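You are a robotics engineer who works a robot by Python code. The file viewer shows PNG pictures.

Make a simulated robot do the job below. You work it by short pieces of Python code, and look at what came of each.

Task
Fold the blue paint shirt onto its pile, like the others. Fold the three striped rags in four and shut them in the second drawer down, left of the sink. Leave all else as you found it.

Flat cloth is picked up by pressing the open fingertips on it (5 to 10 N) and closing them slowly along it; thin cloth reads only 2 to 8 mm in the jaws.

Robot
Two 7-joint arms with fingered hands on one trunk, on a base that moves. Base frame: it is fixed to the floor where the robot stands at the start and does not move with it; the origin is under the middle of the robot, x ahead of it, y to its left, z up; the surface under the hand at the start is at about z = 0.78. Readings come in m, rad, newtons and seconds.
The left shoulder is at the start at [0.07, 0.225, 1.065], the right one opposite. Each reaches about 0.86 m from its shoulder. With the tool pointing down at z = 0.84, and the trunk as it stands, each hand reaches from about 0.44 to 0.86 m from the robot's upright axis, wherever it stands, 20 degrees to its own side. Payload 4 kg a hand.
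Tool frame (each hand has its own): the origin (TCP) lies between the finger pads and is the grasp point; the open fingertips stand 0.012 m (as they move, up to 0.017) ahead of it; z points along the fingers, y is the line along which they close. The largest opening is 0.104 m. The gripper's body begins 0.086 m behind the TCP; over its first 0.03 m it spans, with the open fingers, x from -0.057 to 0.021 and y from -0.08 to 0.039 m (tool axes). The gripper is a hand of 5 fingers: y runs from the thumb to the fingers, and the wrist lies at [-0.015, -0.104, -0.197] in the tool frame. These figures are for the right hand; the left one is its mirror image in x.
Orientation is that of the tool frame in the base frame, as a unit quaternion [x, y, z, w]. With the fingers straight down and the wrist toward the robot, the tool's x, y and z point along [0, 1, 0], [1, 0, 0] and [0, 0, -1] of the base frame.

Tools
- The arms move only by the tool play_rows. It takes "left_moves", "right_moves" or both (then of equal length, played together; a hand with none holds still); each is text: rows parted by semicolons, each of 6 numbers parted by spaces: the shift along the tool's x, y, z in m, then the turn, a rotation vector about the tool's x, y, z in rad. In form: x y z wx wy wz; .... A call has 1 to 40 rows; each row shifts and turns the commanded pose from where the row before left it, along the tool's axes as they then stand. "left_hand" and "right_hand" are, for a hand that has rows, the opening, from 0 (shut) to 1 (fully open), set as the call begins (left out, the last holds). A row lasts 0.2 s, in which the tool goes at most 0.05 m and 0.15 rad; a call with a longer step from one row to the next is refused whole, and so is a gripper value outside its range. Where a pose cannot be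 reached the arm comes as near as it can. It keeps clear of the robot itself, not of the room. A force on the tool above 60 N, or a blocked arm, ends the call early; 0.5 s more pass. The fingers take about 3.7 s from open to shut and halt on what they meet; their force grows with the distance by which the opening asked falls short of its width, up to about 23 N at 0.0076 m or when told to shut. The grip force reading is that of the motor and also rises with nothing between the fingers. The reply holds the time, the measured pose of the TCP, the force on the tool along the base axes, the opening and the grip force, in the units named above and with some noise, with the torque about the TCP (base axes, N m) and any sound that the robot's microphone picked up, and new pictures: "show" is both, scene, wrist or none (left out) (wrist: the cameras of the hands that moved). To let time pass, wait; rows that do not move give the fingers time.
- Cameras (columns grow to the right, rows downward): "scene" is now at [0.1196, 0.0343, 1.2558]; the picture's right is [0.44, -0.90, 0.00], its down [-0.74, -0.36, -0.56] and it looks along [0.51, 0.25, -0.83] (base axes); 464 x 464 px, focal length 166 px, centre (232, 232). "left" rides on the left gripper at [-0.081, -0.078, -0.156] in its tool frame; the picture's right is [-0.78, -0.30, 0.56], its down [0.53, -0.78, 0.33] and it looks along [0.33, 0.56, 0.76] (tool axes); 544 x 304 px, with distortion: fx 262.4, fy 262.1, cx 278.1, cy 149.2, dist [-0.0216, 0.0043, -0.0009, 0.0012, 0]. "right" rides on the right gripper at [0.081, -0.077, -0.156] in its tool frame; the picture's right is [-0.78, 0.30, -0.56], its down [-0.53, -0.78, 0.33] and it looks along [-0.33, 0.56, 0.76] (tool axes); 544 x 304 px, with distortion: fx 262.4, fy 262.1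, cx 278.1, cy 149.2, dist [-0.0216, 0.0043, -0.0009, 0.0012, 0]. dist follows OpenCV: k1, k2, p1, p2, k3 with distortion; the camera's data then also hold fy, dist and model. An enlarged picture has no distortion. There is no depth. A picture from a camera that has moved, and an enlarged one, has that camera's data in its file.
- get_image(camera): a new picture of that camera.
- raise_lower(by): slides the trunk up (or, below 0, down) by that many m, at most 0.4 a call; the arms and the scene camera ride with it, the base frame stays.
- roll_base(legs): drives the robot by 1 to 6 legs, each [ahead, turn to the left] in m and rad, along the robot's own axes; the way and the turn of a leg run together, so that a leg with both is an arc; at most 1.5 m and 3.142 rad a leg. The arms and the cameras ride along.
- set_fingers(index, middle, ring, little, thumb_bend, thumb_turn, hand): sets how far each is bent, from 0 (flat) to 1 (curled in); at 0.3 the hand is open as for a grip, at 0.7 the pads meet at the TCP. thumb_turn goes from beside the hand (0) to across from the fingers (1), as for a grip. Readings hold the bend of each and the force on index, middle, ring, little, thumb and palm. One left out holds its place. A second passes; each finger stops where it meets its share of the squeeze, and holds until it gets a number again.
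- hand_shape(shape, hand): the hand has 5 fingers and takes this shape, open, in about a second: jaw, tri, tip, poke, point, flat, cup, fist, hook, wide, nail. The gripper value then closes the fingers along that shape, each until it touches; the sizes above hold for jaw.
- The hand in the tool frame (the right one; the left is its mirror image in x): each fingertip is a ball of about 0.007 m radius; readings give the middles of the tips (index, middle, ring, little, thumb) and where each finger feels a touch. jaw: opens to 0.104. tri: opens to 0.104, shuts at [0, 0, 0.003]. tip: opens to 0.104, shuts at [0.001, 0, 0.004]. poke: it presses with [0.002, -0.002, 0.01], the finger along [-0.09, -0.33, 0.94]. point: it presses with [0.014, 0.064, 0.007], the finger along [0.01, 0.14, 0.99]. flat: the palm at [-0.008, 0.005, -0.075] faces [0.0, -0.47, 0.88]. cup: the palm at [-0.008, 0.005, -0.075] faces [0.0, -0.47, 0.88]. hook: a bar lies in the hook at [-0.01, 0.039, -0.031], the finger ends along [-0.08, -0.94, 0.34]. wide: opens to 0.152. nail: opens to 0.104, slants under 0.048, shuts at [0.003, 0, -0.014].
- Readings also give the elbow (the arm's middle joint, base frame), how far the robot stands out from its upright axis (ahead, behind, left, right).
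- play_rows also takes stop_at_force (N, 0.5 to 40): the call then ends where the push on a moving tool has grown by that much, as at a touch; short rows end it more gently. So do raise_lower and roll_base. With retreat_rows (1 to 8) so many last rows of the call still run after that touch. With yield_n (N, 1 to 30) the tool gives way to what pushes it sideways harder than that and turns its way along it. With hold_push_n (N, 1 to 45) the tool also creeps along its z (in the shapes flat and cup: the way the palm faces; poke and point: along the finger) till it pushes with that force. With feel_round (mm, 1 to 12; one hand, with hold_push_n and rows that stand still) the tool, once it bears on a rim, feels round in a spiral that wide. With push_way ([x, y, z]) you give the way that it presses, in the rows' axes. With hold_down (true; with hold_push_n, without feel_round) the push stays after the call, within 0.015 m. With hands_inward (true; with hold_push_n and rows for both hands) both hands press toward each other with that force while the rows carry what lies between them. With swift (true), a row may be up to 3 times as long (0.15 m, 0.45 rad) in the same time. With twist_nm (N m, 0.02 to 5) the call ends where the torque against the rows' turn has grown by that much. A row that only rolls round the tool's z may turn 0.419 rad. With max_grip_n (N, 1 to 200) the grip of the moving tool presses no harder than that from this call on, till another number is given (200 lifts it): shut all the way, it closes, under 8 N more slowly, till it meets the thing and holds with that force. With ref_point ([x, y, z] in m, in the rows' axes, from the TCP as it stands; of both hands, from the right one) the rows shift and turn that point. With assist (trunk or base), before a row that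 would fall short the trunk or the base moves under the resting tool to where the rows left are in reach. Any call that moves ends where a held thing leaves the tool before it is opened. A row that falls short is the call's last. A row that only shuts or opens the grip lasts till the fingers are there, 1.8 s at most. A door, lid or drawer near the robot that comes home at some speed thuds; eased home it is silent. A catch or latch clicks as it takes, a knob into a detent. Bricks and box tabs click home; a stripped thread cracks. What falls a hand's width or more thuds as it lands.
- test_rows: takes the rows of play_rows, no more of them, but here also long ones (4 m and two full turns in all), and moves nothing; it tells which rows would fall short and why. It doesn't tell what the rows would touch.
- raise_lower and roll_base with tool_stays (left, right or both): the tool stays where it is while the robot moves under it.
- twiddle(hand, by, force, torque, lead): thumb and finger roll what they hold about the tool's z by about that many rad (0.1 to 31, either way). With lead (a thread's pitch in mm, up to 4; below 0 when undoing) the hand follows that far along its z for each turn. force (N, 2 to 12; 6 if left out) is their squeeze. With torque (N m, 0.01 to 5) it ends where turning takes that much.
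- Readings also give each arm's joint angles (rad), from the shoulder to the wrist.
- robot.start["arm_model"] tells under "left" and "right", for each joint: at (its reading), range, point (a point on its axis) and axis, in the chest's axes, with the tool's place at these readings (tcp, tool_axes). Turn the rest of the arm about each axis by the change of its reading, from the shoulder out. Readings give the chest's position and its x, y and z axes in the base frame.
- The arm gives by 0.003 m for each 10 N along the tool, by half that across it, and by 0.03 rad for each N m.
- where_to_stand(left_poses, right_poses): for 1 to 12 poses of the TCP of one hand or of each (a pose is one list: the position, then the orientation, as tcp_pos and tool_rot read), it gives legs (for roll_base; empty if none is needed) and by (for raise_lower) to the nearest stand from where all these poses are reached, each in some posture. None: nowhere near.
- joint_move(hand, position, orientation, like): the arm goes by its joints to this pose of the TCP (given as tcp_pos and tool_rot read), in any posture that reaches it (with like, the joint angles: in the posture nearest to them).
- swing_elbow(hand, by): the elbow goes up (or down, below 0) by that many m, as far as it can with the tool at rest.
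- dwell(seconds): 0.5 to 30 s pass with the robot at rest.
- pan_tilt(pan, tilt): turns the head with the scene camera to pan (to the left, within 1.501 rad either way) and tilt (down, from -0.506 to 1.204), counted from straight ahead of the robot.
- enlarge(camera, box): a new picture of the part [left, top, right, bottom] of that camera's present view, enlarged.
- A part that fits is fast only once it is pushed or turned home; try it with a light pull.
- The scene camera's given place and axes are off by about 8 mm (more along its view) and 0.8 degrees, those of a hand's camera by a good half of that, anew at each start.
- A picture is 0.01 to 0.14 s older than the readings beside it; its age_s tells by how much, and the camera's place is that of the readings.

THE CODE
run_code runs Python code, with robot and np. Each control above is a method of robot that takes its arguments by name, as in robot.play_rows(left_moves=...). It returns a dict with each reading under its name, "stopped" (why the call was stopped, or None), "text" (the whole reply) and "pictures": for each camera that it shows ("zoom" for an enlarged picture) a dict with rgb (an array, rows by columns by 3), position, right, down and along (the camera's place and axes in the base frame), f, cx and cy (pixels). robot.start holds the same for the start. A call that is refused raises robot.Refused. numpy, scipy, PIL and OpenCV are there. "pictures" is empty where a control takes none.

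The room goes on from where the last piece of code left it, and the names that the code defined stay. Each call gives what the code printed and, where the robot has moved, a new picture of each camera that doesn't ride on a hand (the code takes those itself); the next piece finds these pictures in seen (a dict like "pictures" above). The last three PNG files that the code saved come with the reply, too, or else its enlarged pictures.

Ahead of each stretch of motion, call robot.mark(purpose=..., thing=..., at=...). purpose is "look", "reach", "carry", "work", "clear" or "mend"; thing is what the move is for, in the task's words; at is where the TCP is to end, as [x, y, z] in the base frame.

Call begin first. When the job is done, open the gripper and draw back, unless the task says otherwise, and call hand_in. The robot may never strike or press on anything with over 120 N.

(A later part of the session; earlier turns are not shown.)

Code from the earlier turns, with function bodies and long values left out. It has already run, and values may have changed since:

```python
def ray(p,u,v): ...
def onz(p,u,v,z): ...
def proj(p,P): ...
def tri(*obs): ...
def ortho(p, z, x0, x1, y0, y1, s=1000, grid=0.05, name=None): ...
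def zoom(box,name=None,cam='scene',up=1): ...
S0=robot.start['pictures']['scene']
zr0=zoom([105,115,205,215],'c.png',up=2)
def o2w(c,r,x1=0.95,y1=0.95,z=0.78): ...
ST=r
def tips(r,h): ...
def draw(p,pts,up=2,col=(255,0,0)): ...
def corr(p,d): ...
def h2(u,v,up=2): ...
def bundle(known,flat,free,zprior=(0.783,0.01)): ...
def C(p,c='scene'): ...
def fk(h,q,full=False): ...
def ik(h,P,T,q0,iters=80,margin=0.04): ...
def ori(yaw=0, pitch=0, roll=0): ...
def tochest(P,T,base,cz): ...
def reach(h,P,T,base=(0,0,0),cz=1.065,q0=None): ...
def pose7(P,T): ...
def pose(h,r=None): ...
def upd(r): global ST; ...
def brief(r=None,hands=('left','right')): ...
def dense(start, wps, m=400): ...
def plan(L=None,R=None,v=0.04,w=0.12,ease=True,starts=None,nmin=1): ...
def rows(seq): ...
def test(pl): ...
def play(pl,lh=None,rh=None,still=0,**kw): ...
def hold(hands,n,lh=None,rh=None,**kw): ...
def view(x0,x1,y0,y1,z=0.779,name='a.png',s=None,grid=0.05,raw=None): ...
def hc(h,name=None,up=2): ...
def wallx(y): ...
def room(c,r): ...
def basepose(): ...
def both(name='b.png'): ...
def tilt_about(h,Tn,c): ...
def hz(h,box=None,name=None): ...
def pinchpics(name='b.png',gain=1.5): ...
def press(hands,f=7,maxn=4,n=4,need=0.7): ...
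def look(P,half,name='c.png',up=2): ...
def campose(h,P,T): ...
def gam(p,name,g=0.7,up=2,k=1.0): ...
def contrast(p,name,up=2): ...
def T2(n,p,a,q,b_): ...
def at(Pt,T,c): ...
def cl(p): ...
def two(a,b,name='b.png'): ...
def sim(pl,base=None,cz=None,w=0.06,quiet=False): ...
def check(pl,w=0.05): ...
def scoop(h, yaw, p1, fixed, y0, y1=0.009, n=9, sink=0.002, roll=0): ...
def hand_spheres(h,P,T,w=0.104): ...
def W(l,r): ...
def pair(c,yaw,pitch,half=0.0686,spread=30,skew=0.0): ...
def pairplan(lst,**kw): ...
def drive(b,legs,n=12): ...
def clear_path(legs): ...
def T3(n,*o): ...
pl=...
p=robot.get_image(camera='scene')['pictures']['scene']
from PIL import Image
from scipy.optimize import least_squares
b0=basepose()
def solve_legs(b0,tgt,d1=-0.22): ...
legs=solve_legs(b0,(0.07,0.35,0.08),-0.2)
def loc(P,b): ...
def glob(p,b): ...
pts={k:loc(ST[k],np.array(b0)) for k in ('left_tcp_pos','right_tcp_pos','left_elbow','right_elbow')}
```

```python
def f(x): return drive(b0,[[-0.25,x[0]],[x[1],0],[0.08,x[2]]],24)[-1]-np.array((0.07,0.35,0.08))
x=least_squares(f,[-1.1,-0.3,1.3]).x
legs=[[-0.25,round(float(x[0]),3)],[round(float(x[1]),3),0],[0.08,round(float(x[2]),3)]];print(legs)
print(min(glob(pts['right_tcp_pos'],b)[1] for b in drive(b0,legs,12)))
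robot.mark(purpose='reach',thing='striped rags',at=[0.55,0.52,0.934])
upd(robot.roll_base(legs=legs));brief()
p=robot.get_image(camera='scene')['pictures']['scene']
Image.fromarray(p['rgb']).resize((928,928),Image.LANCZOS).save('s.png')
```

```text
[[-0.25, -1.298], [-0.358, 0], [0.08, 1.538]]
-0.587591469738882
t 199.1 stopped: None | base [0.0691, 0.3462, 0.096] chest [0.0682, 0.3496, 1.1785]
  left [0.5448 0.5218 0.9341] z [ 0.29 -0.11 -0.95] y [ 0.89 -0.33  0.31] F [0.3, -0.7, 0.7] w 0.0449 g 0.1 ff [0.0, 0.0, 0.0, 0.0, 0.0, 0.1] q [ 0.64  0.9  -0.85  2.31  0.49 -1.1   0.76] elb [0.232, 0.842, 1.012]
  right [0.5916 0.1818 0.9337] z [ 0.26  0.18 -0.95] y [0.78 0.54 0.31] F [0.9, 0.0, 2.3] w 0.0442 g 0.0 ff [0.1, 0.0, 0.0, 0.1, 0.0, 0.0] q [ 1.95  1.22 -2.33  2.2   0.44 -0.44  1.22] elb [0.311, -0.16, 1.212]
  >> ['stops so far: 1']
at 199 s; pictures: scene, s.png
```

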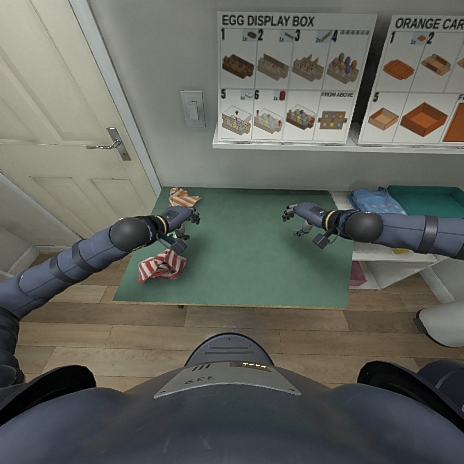

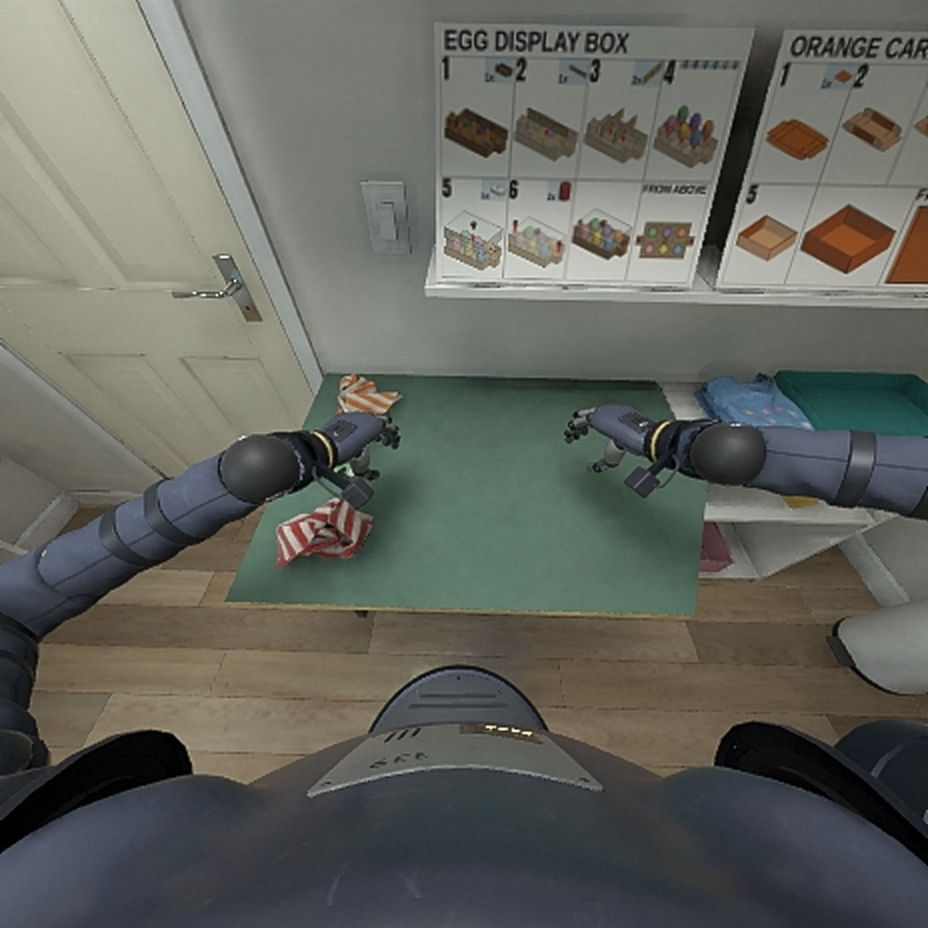

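```python
pr=look([0.47,0.65,0.79],0.14,'r.png')
print(pr['rgb'].shape)
ortho(pr,0.785,0.35,0.62,0.50,0.82,s=3000,name='a.png',grid=0.02)
a,b=both()
```

```text
(464, 464, 3)
at 199 s; pictures: r.png, a.png, b.png
```

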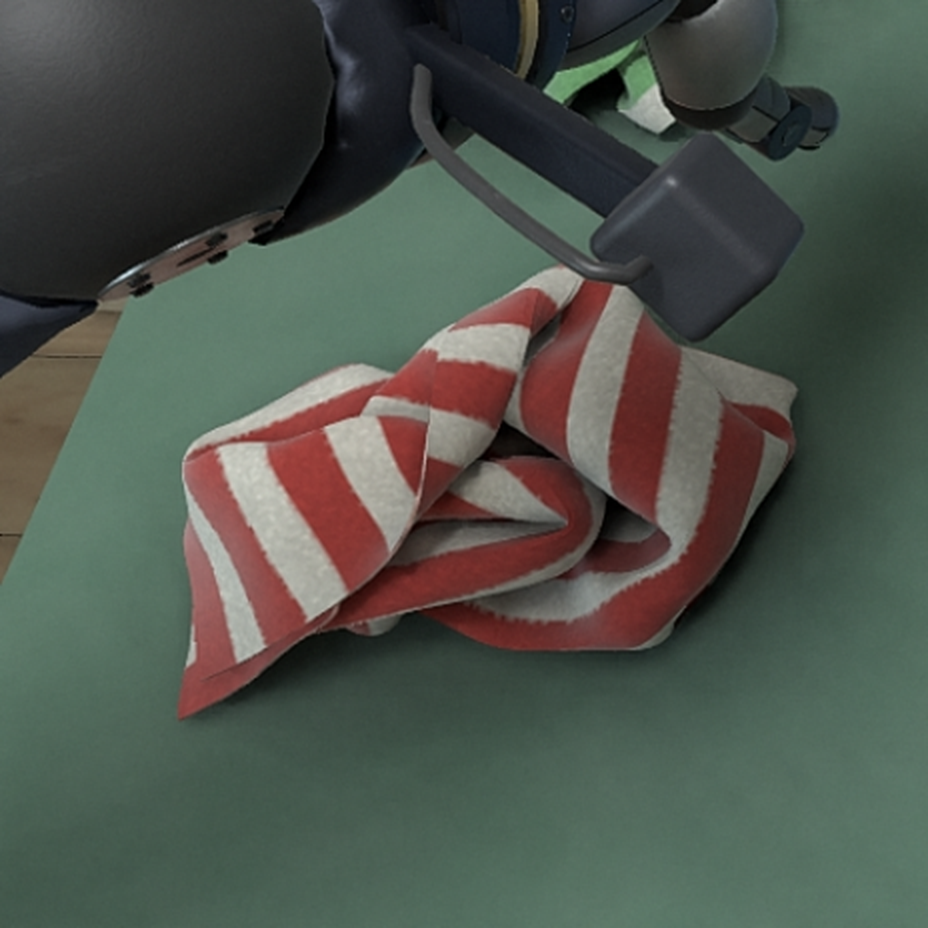

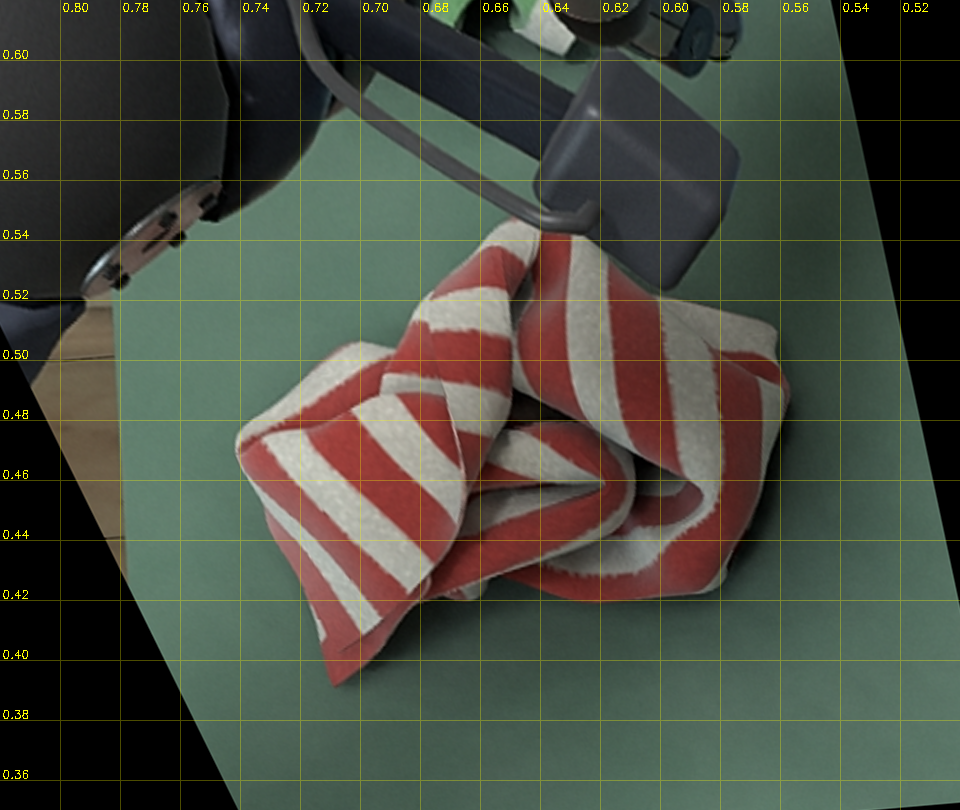

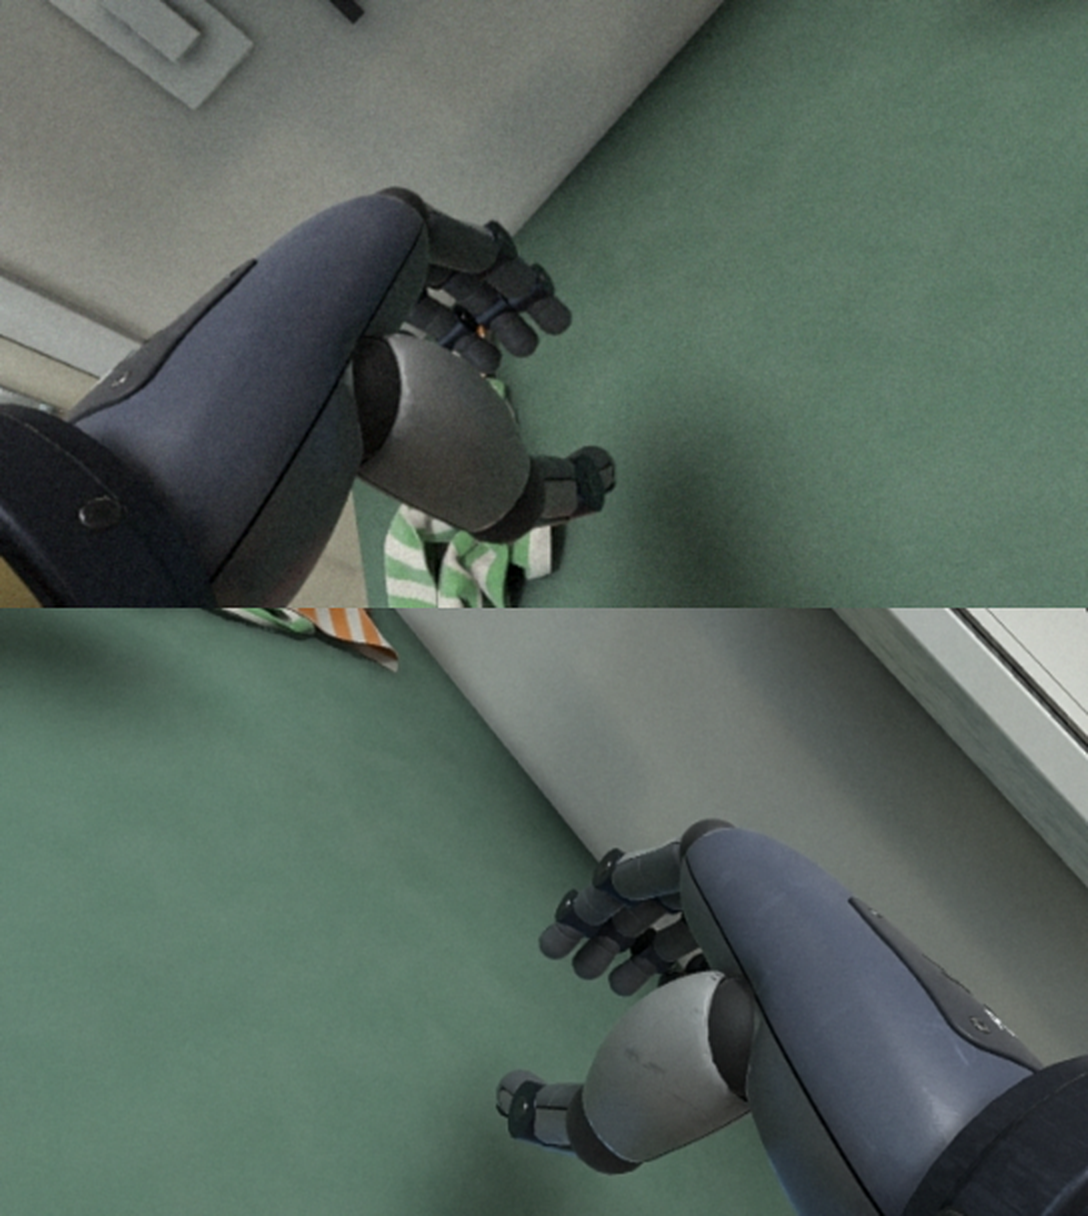

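```python
p1=look([0.425,0.70,0.79],0.05,'c.png')
p2=look([0.48,0.60,0.79],0.07,'d.png')
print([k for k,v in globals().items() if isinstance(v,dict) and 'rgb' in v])
for k,v in list(globals().items()):
    if isinstance(v,dict) and 'rgb' in v:
        try:
            uv=proj(v,[0.40,0.71,0.79])[0];dd=np.dot(np.array([0.40,0.71,0.79])-v['position'],v['along'])
            if dd>0 and 0<uv[0]<v['rgb'].shape[1] and 0<uv[1]<v['rgb'].shape[0]: print(k,np.round(v['position'],3),round(v['f']),np.round(uv))
        except Exception as e: pass
```

```text
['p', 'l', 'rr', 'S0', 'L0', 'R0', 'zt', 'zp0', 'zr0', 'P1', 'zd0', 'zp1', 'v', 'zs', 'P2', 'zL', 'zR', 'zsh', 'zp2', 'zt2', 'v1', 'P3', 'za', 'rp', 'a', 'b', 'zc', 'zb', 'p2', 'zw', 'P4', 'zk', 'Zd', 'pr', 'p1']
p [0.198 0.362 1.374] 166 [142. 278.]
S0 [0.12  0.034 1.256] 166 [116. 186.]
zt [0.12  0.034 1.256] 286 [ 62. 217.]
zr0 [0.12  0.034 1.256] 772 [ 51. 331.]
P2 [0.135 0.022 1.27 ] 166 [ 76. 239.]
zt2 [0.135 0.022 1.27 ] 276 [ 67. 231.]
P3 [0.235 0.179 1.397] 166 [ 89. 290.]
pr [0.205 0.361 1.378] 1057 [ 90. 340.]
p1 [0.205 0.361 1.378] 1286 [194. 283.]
at 199 s; pictures: c.png, d.png
```

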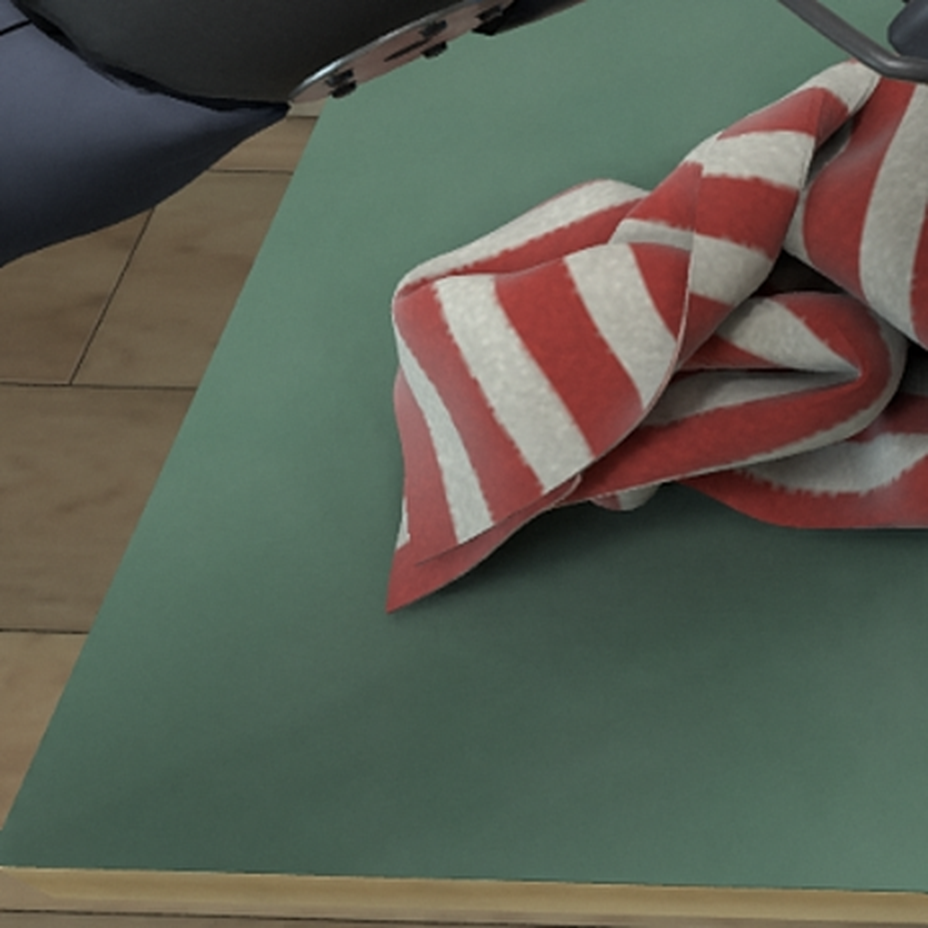

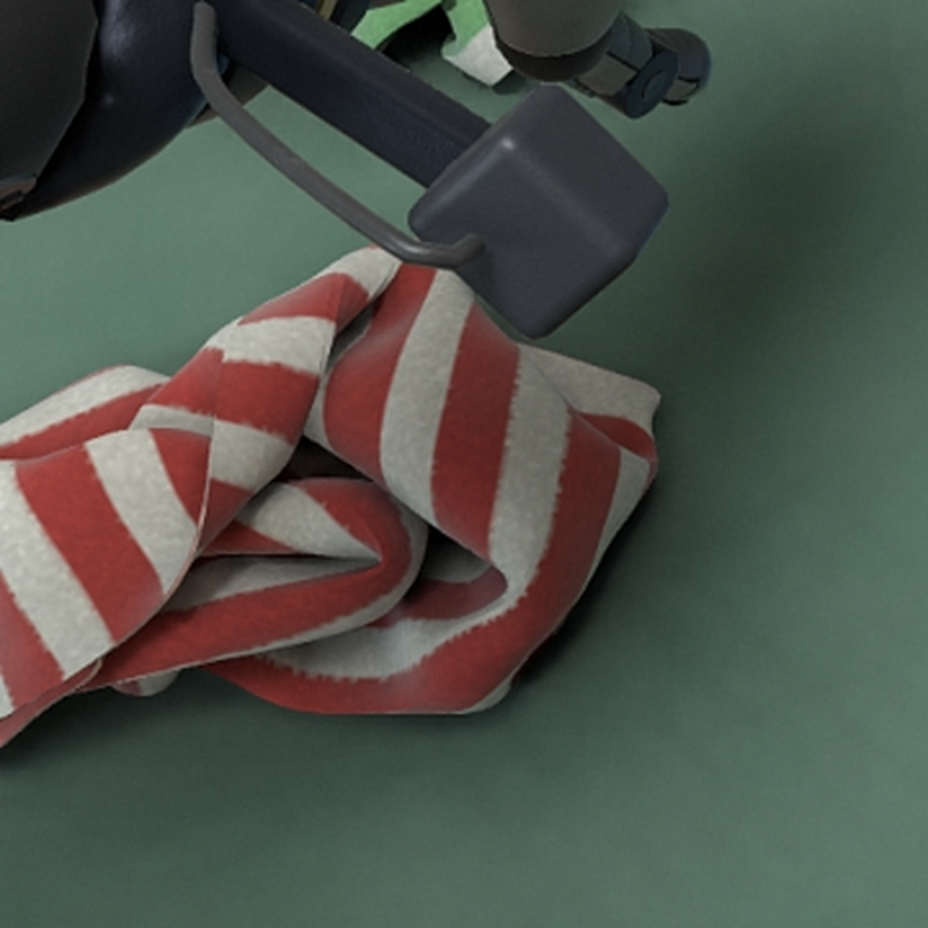

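```python
Image.fromarray(zr0['rgb']).resize((928,928),Image.LANCZOS).save('a.png')
print(zr0['position'],zr0['along'],S0['position'])
z_=robot.enlarge(camera='right',box=[80,0,240,90])['pictures']['zoom']
Image.fromarray(z_['rgb']).resize((z_['rgb'].shape[1]*2,z_['rgb'].shape[0]*2),Image.LANCZOS).save('b.png');zr_or=C(z_,'right')
po=look([0.86,0.68,0.79],0.14,'c.png')
```

```text
[0.1196 0.0343 1.2558] [ 0.5063  0.2472 -0.8262] [0.1196 0.0343 1.2558]
at 199 s; pictures: a.png, b.png, c.png
```

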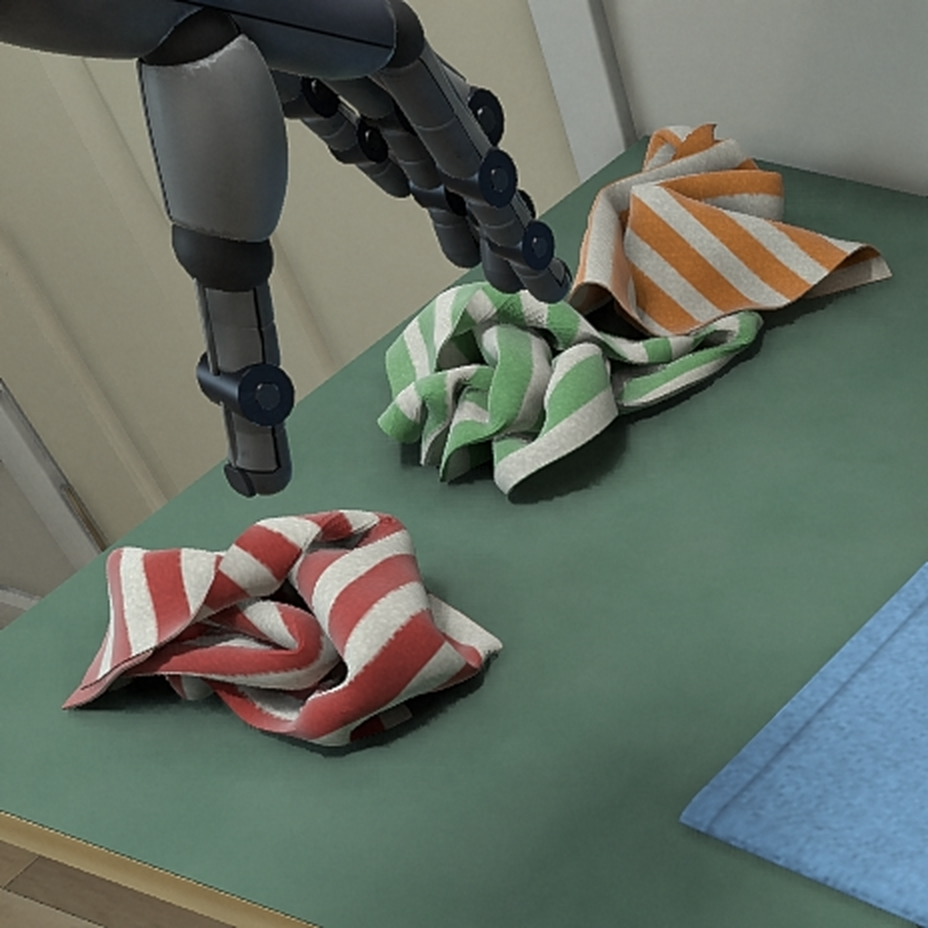

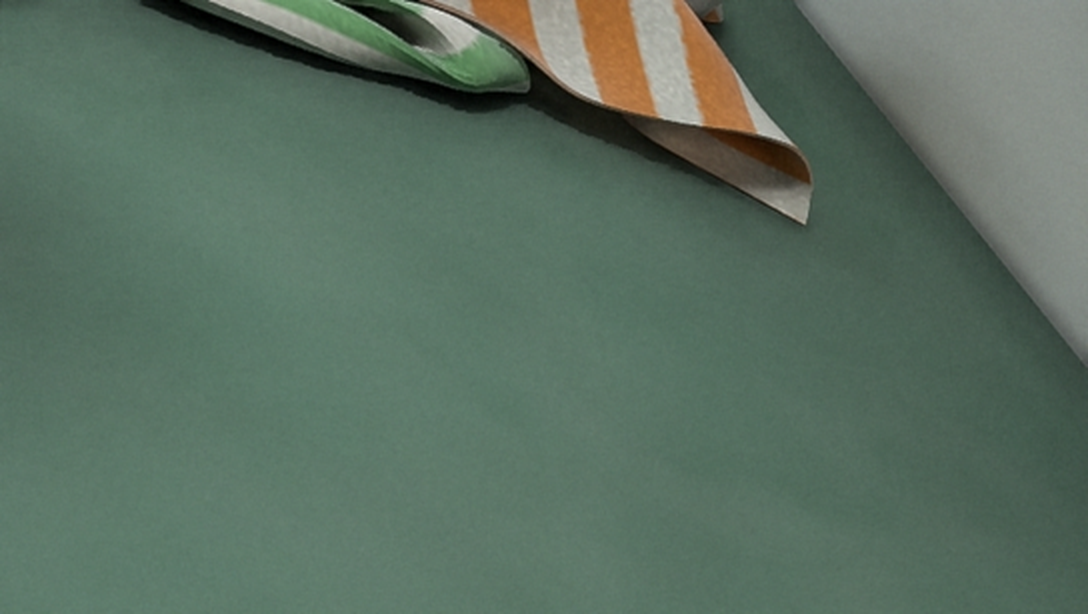

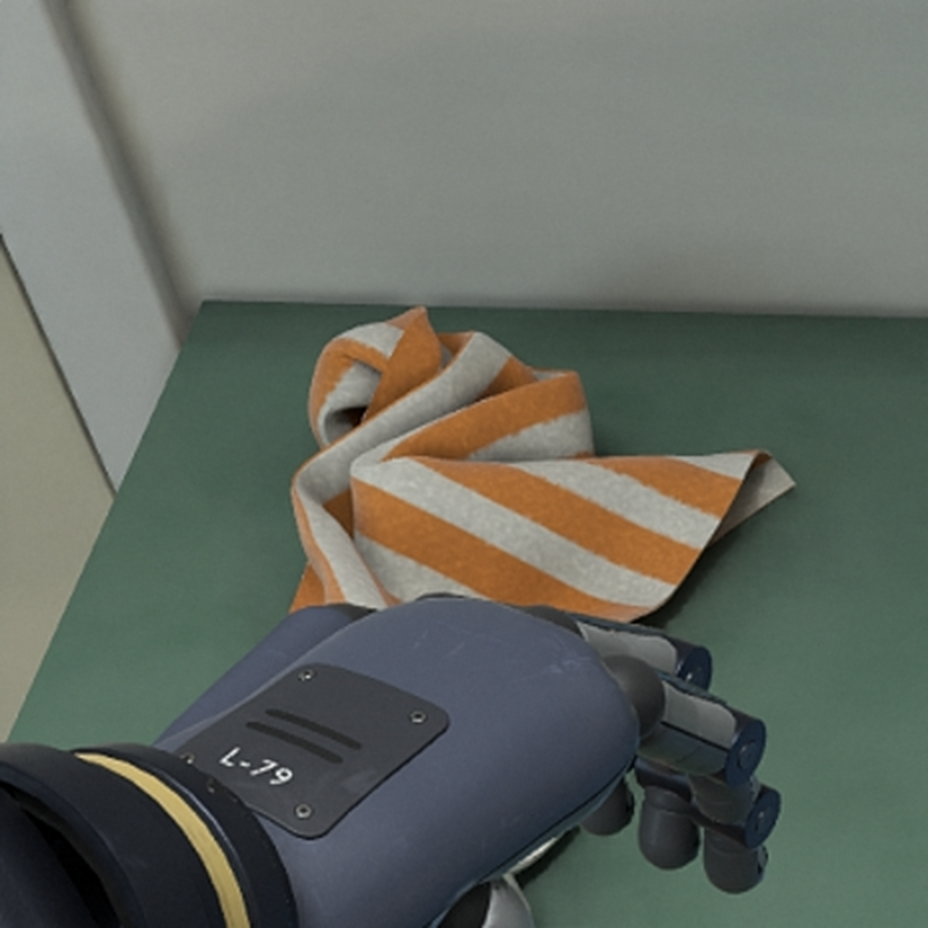

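```python
z0=C(zr0)
T2('red tip',z0,(62,708),pr,(179,718))
T2('red right corner',z0,(503,647),pr,(797,388))
T2('red left top',z0,(110,551),pr,(184,462))
T2('red edge w1',z0,(160,645),pr,(347,595))
T2('red edge w2',z0,(205,605),pr,(415,505))
T2('red top',z0,(378,515),pr,(580,275))
T2('orange tip',z0,(891,275),po,(795,486))
T2('orange tip2',zr_or,(806,224),po,(795,486))
T2('orange far tip',z0,(714,123),po,(423,306))
T2('orange e1',z0,(790,303),po,(677,585))
T2('orange e2',z0,(812,285),po,(700,550))
T2('orange e3',z0,(828,271),po,(723,518))
T2('orange e4',z0,(848,256),po,(743,481))
```

```text
red tip [0.3929 0.7119 0.7795] 0.0002
red right corner [0.5124 0.5628 0.7798] 0.0
red left top [0.4538 0.7187 0.8191] 0.0007
red edge w1 [0.4217 0.6612 0.8113] 0.0007
red edge w2 [0.4426 0.6456 0.8244] 0.001
red top [0.5218 0.6223 0.825 ] 0.0006
orange tip [0.8724 0.5733 0.7811] 0.0001
orange tip2 [0.867  0.5713 0.7867] 0.0007
orange far tip [0.8914 0.6967 0.8321] 0.0005
orange e1 [0.8105 0.5998 0.7889] 0.0011
orange e2 [0.8247 0.5942 0.793 ] 0.0001
orange e3 [0.8338 0.5878 0.7987] 0.0007
orange e4 [0.85   0.5842 0.8007] 0.0009
at 199 s; pictures: none, as the robot has not moved
```

```python
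def dirv(yaw): return np.array([np.cos(np.radians(yaw)),np.sin(np.radians(yaw)),0.])
tipA=np.array([0.393,0.712,0]);yawA=-24
PA=tipA+0.015*dirv(yawA)
TA=ori(yawA,4)
pl=plan(L=[(PA+[0.02,-0.03,0.885],ori(yawA,7)),(PA+[0,0,0.845],TA),(PA+[0,0,0.812],TA)],v=0.04)
if check(pl,w=W(0.03,0.045)):
    robot.mark(purpose='reach',thing='red striped rag',at=[float(PA[0]),float(PA[1]),0.794])
    play(pl,lh=0.28);brief(hands=('left',))
    hz('left',[180,110,400,290],'b.png');look([0.42,0.70,0.79],0.09,'c.png')
```

```text
left err 0.0003 at 3/9 {'wall': (0.376, 0, 5), 'shelf': (0.209, 0, 5), 'tips': (0.016, 9, 3), 'table': (0.056, 9, 4)} q end [ 0.26  1.62 -0.99  2.22  0.58 -0.32  0.71]
hands apart 0.255 at row 0 (12,12)
9 rows: ['every row is in reach']
t 201.3 stopped: None | base [0.0691, 0.3462, 0.096] chest [0.0683, 0.3496, 1.1785]
  left [0.4072 0.7063 0.8116] z [ 0.06 -0.03 -1.  ] y [ 0.91 -0.41  0.07] F [-1.1, -1.2, 1.0] w 0.0305 g 0.1 ff [0.1, 0.0, 0.0, 0.0, 0.0, 0.0] q [ 0.25  1.62 -0.98  2.22  0.59 -0.32  0.69] elb [0.097, 0.91, 1.182]
  >> ["left joints allow a turn about the tool's z of: [0.0, -2.269]", 'stops so far: 1']
at 201 s; pictures: scene, b.png, c.png
```

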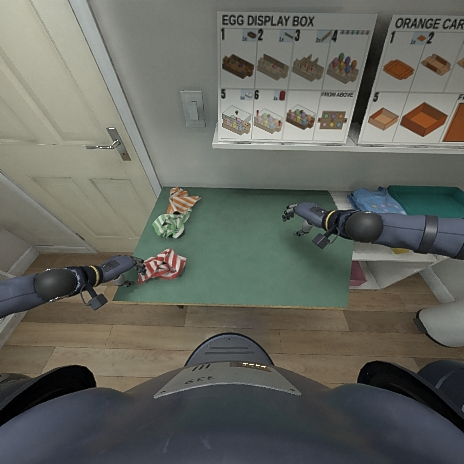

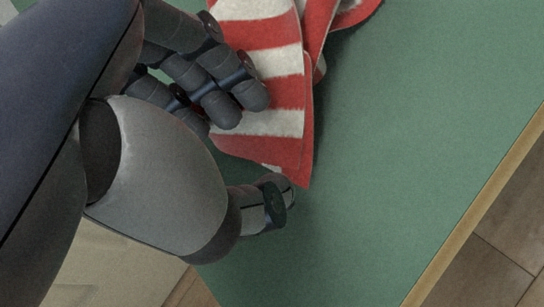

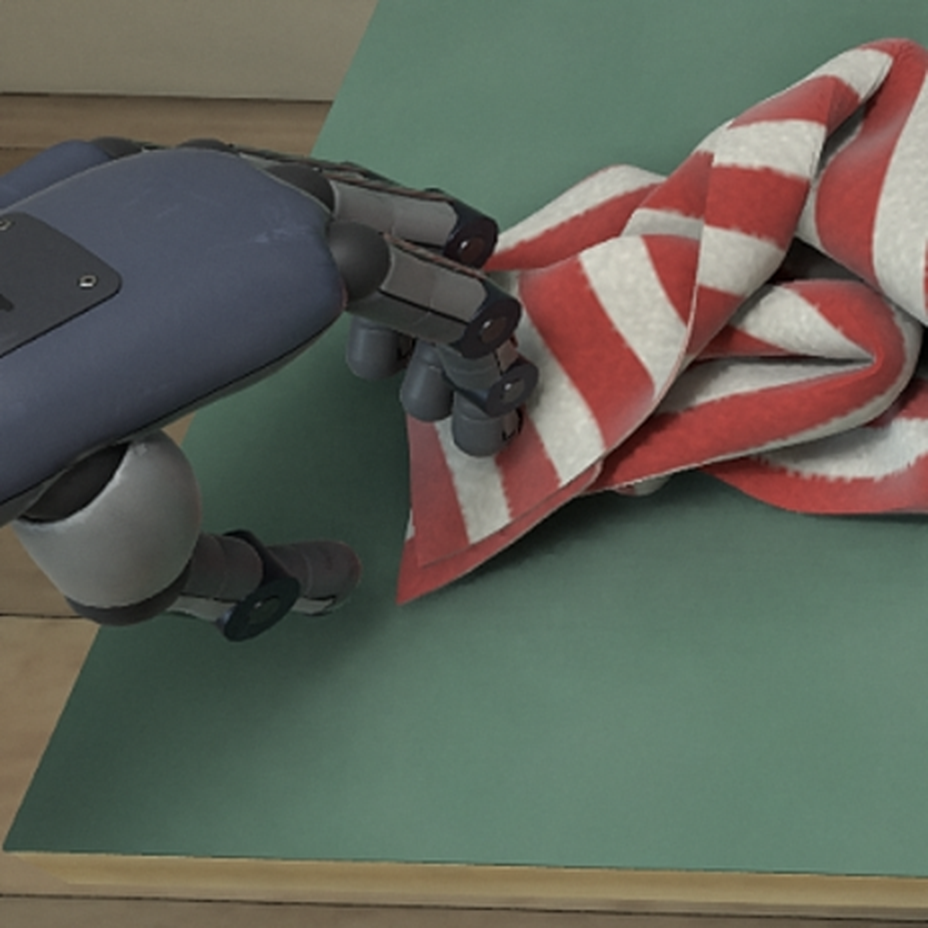

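```python
def pinch(h,shift=0.012,zdown=None,f=7,dxy=(0,0)):
    P,T=pose(h)
    k={'left':'L','right':'R'}[h];g={'left':'lh','right':'rh'}[h]
    if zdown is not None:
        play(plan(**{k:[(np.array([P[0]+dxy[0],P[1]+dxy[1],zdown]),T)]},v=0.012))
    press([h],f=f);brief(hands=(h,))
    P,T=pose(h);d=T[:,1].copy();d[2]=0;d/=np.linalg.norm(d)
    play({h:[(P+d*shift*i/6,T) for i in range(7)]},still=3,hold_push_n=f,**{g:0});brief(hands=(h,))
robot.mark(purpose='reach',thing='red striped rag',at=[0.416,0.701,0.794])
pinch('left',0.011,0.798,dxy=(0.0,-0.002))
hz('left',[180,110,400,290],'b.png');_=look([0.42,0.70,0.79],0.09,'c.png')
pg=look([0.70,0.70,0.79],0.13,'d.png')
```

```text
t 204.5 stopped: None | base [0.0691, 0.3462, 0.096] chest [0.0682, 0.3495, 1.1784]
  left [0.4074 0.7036 0.7941] z [ 0.06 -0.03 -1.  ] y [ 0.91 -0.41  0.07] F [-1.5, -0.7, 5.0] w 0.0312 g 0.1 ff [0.0, 0.0, 0.1, 0.0, 0.0, 0.0] q [ 0.24  1.58 -1.    2.19  0.5  -0.32  0.74] elb [0.1, 0.91, 1.166]
  >> ["left joints allow a turn about the tool's z of: [0.0, -2.443]", 'stops so far: 1']
t 207.0 stopped: None | base [0.0691, 0.3462, 0.096] chest [0.068, 0.349, 1.1785]
  left [0.4187 0.6987 0.7954] z [ 0.07 -0.03 -1.  ] y [ 0.91 -0.41  0.07] F [-0.5, -0.7, 7.9] w 0.0 g 22.6 ff [0.0, 0.1, 0.0, 0.0, 0.0, 0.0] q [ 0.26  1.54 -0.99  2.18  0.58 -0.35  0.67] elb [0.104, 0.91, 1.155]
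  >> ["left joints allow a turn about the tool's z of: [0.0, -2.443]", 'stops so far: 1']
at 207 s; pictures: scene, b.png, c.png, d.png
```

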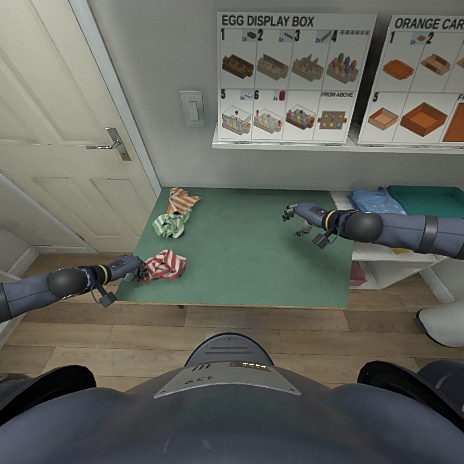

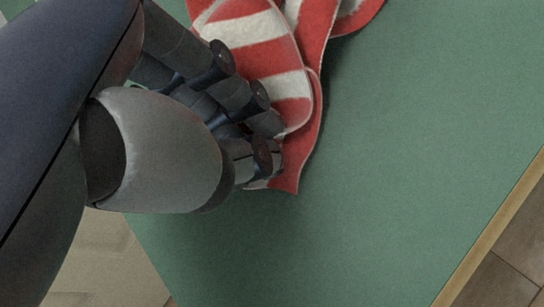

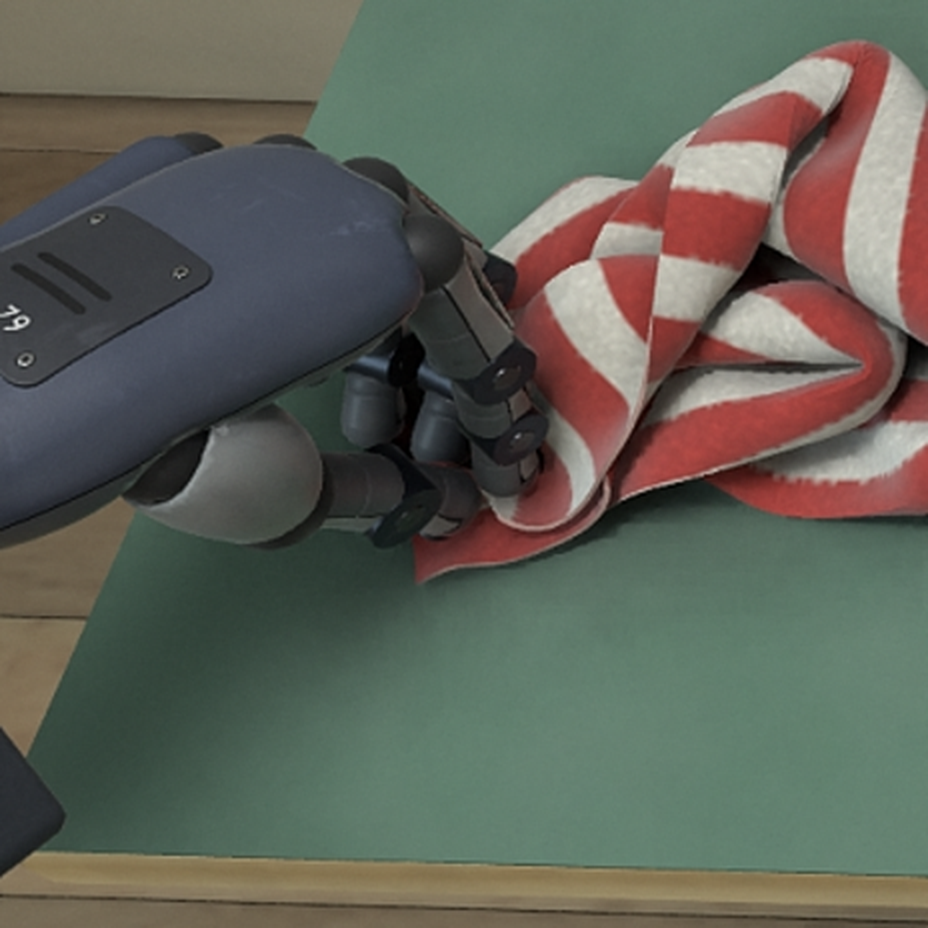

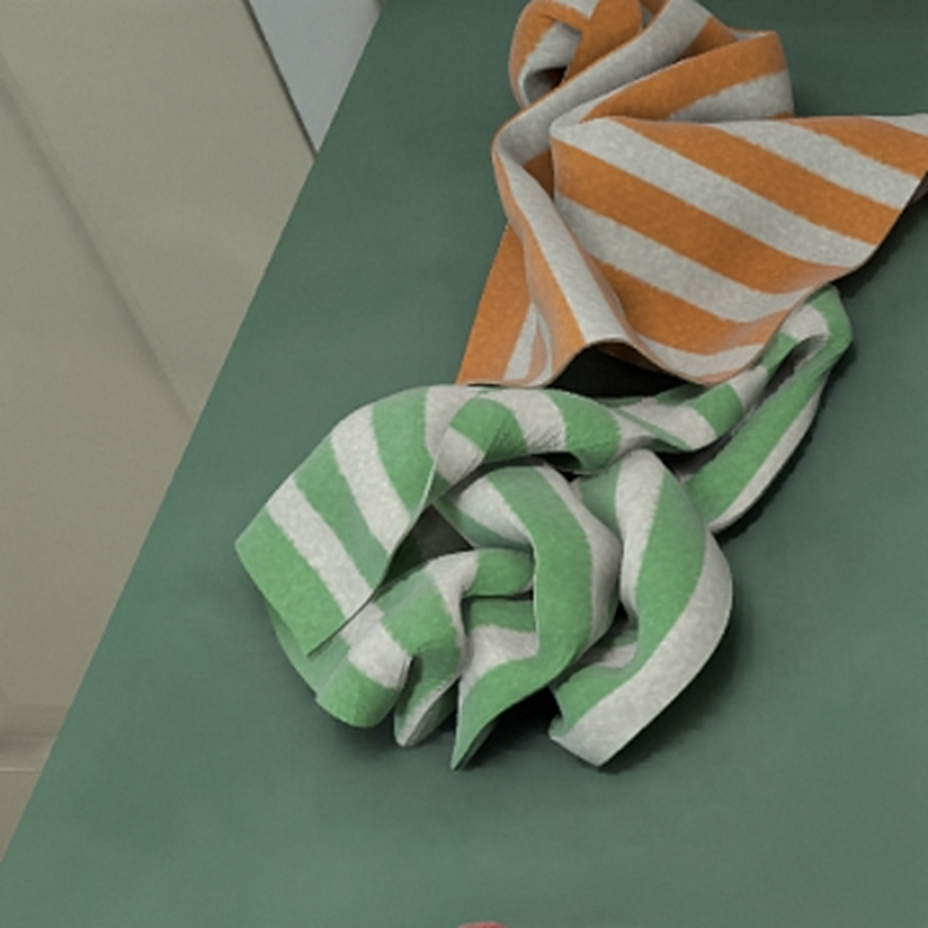

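```python
P,T=pose('left')
pl=plan(L=[(P+[0.005,-0.01,0.06],ori(-24,8)),(np.array([0.48,0.62,1.0]),ori(-30,22)),(np.array([0.56,0.48,1.10]),ori(-35,38))],v=0.04)
if check(pl,w=W(0.0,0.045)):
    robot.mark(purpose='carry',thing='red striped rag',at=[0.56,0.48,1.10])
    play(pl,still=3);brief(hands=('left',))
    s1=look([0.56,0.48,0.95],0.22,'c.png');a,b=both()
```

```text
left err 0.0003 at 3/12 {'wall': (0.377, 12, 5), 'shelf': (0.17, 12, 5), 'tips': (0.001, 0, 3), 'table': (0.039, 0, 4)} q end [ 0.77  0.85 -0.58  2.34  0.82 -0.95  0.5 ]
hands apart 0.272 at row 12 (0,6)
12 rows: ['every row is in reach']
t 210.9 stopped: None | base [0.0691, 0.3462, 0.096] chest [0.0686, 0.3495, 1.1784]
  left [0.56  0.48  1.095] z [ 0.5  -0.35 -0.79] y [ 0.65 -0.46  0.61] F [-1.5, 0.3, 0.0] w 0.0 g 22.4 ff [0.0, 0.0, 0.0, 0.0, 0.0, 0.0] q [ 0.76  0.85 -0.59  2.34  0.81 -0.94  0.5 ] elb [0.262, 0.836, 1.027]
  >> ["left joints allow a turn about the tool's z of: [3.84, -1.222]", 'stops so far: 1']
at 211 s; pictures: scene, c.png, b.png
```

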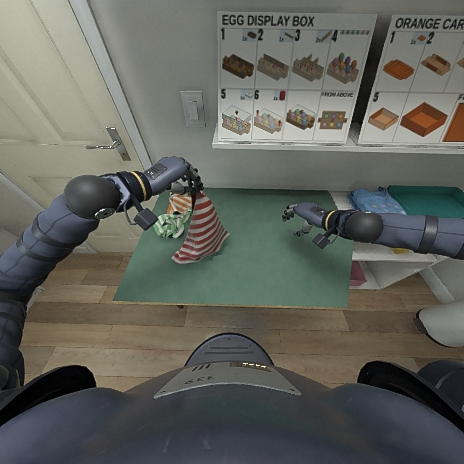

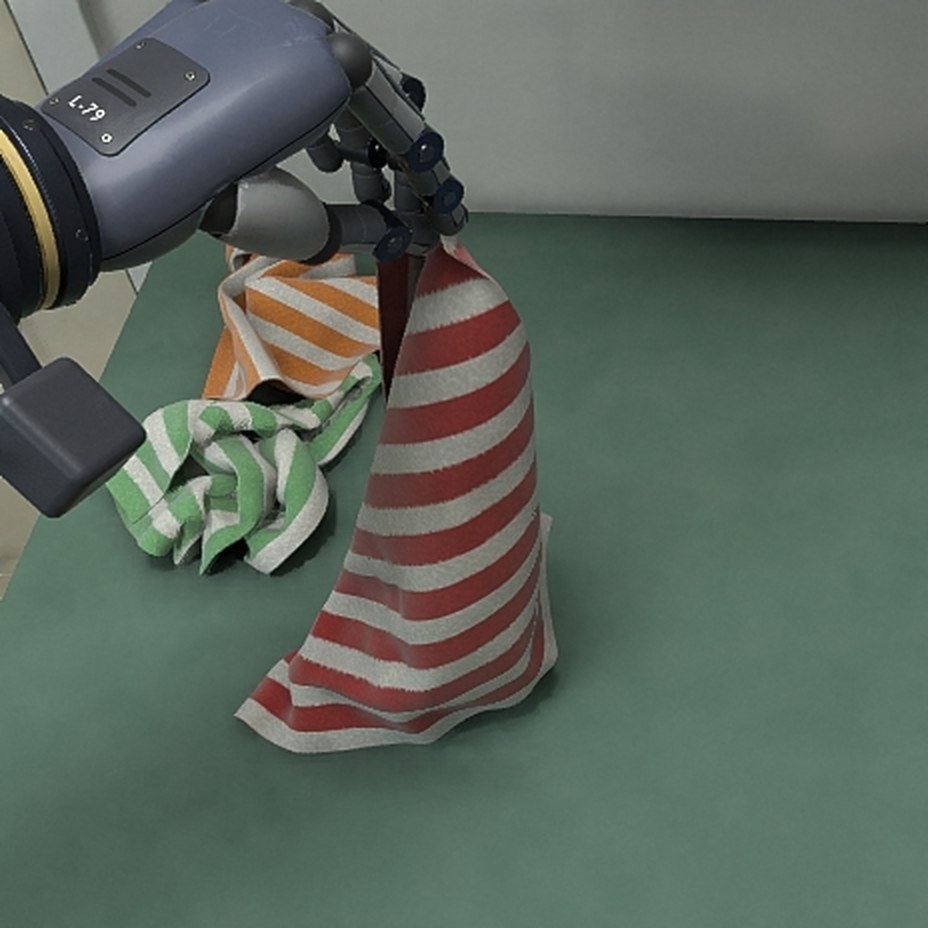

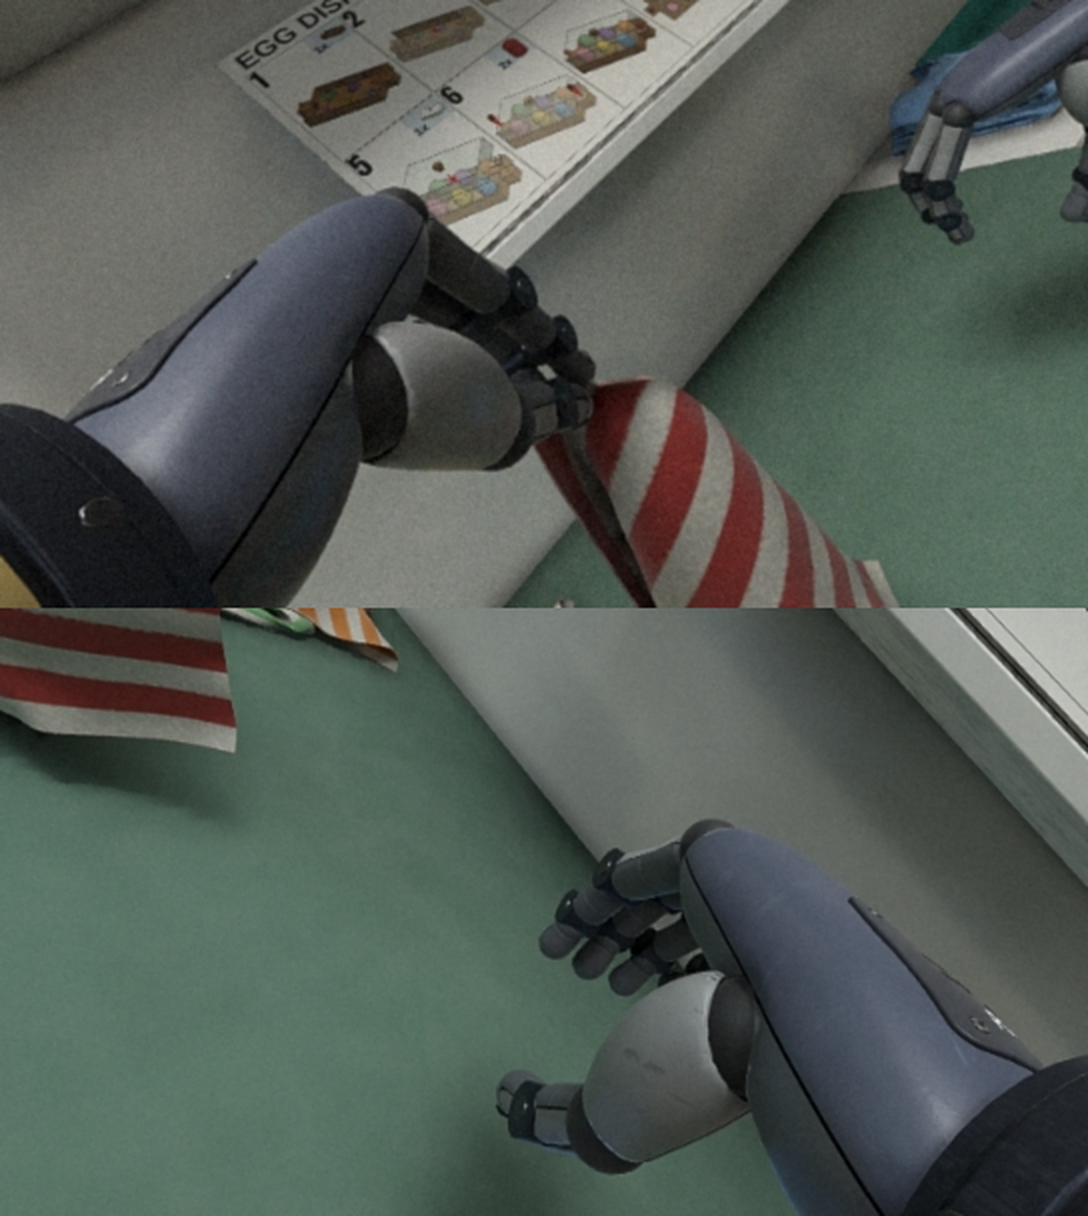

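```python
s2=look([0.56,0.53,0.82],0.15,'c.png')
z_=robot.enlarge(camera='right',box=[0,0,160,90])['pictures']['zoom']
Image.fromarray(z_['rgb']).resize((z_['rgb'].shape[1]*2,z_['rgb'].shape[0]*2),Image.LANCZOS).save('b.png');zr2=C(z_,'right')
T2('C2',s1,(550,517),b,(235,751-608))
print([np.round(onz(s1,*h2(*uv),0.783),3) for uv in [(235,715),(297,752),(430,742),(520,700),(556,665)]])
s3=look([0.56,0.49,1.06],0.06,'d.png')
```

```text
C2 [0.6613 0.4671 0.7749] 0.0063
[array([0.506, 0.623, 0.783]), array([0.487, 0.582, 0.783]), array([0.499, 0.511, 0.783]), array([0.53 , 0.465, 0.783]), array([0.555, 0.448, 0.783])]
at 214 s; pictures: c.png, b.png, d.png
```

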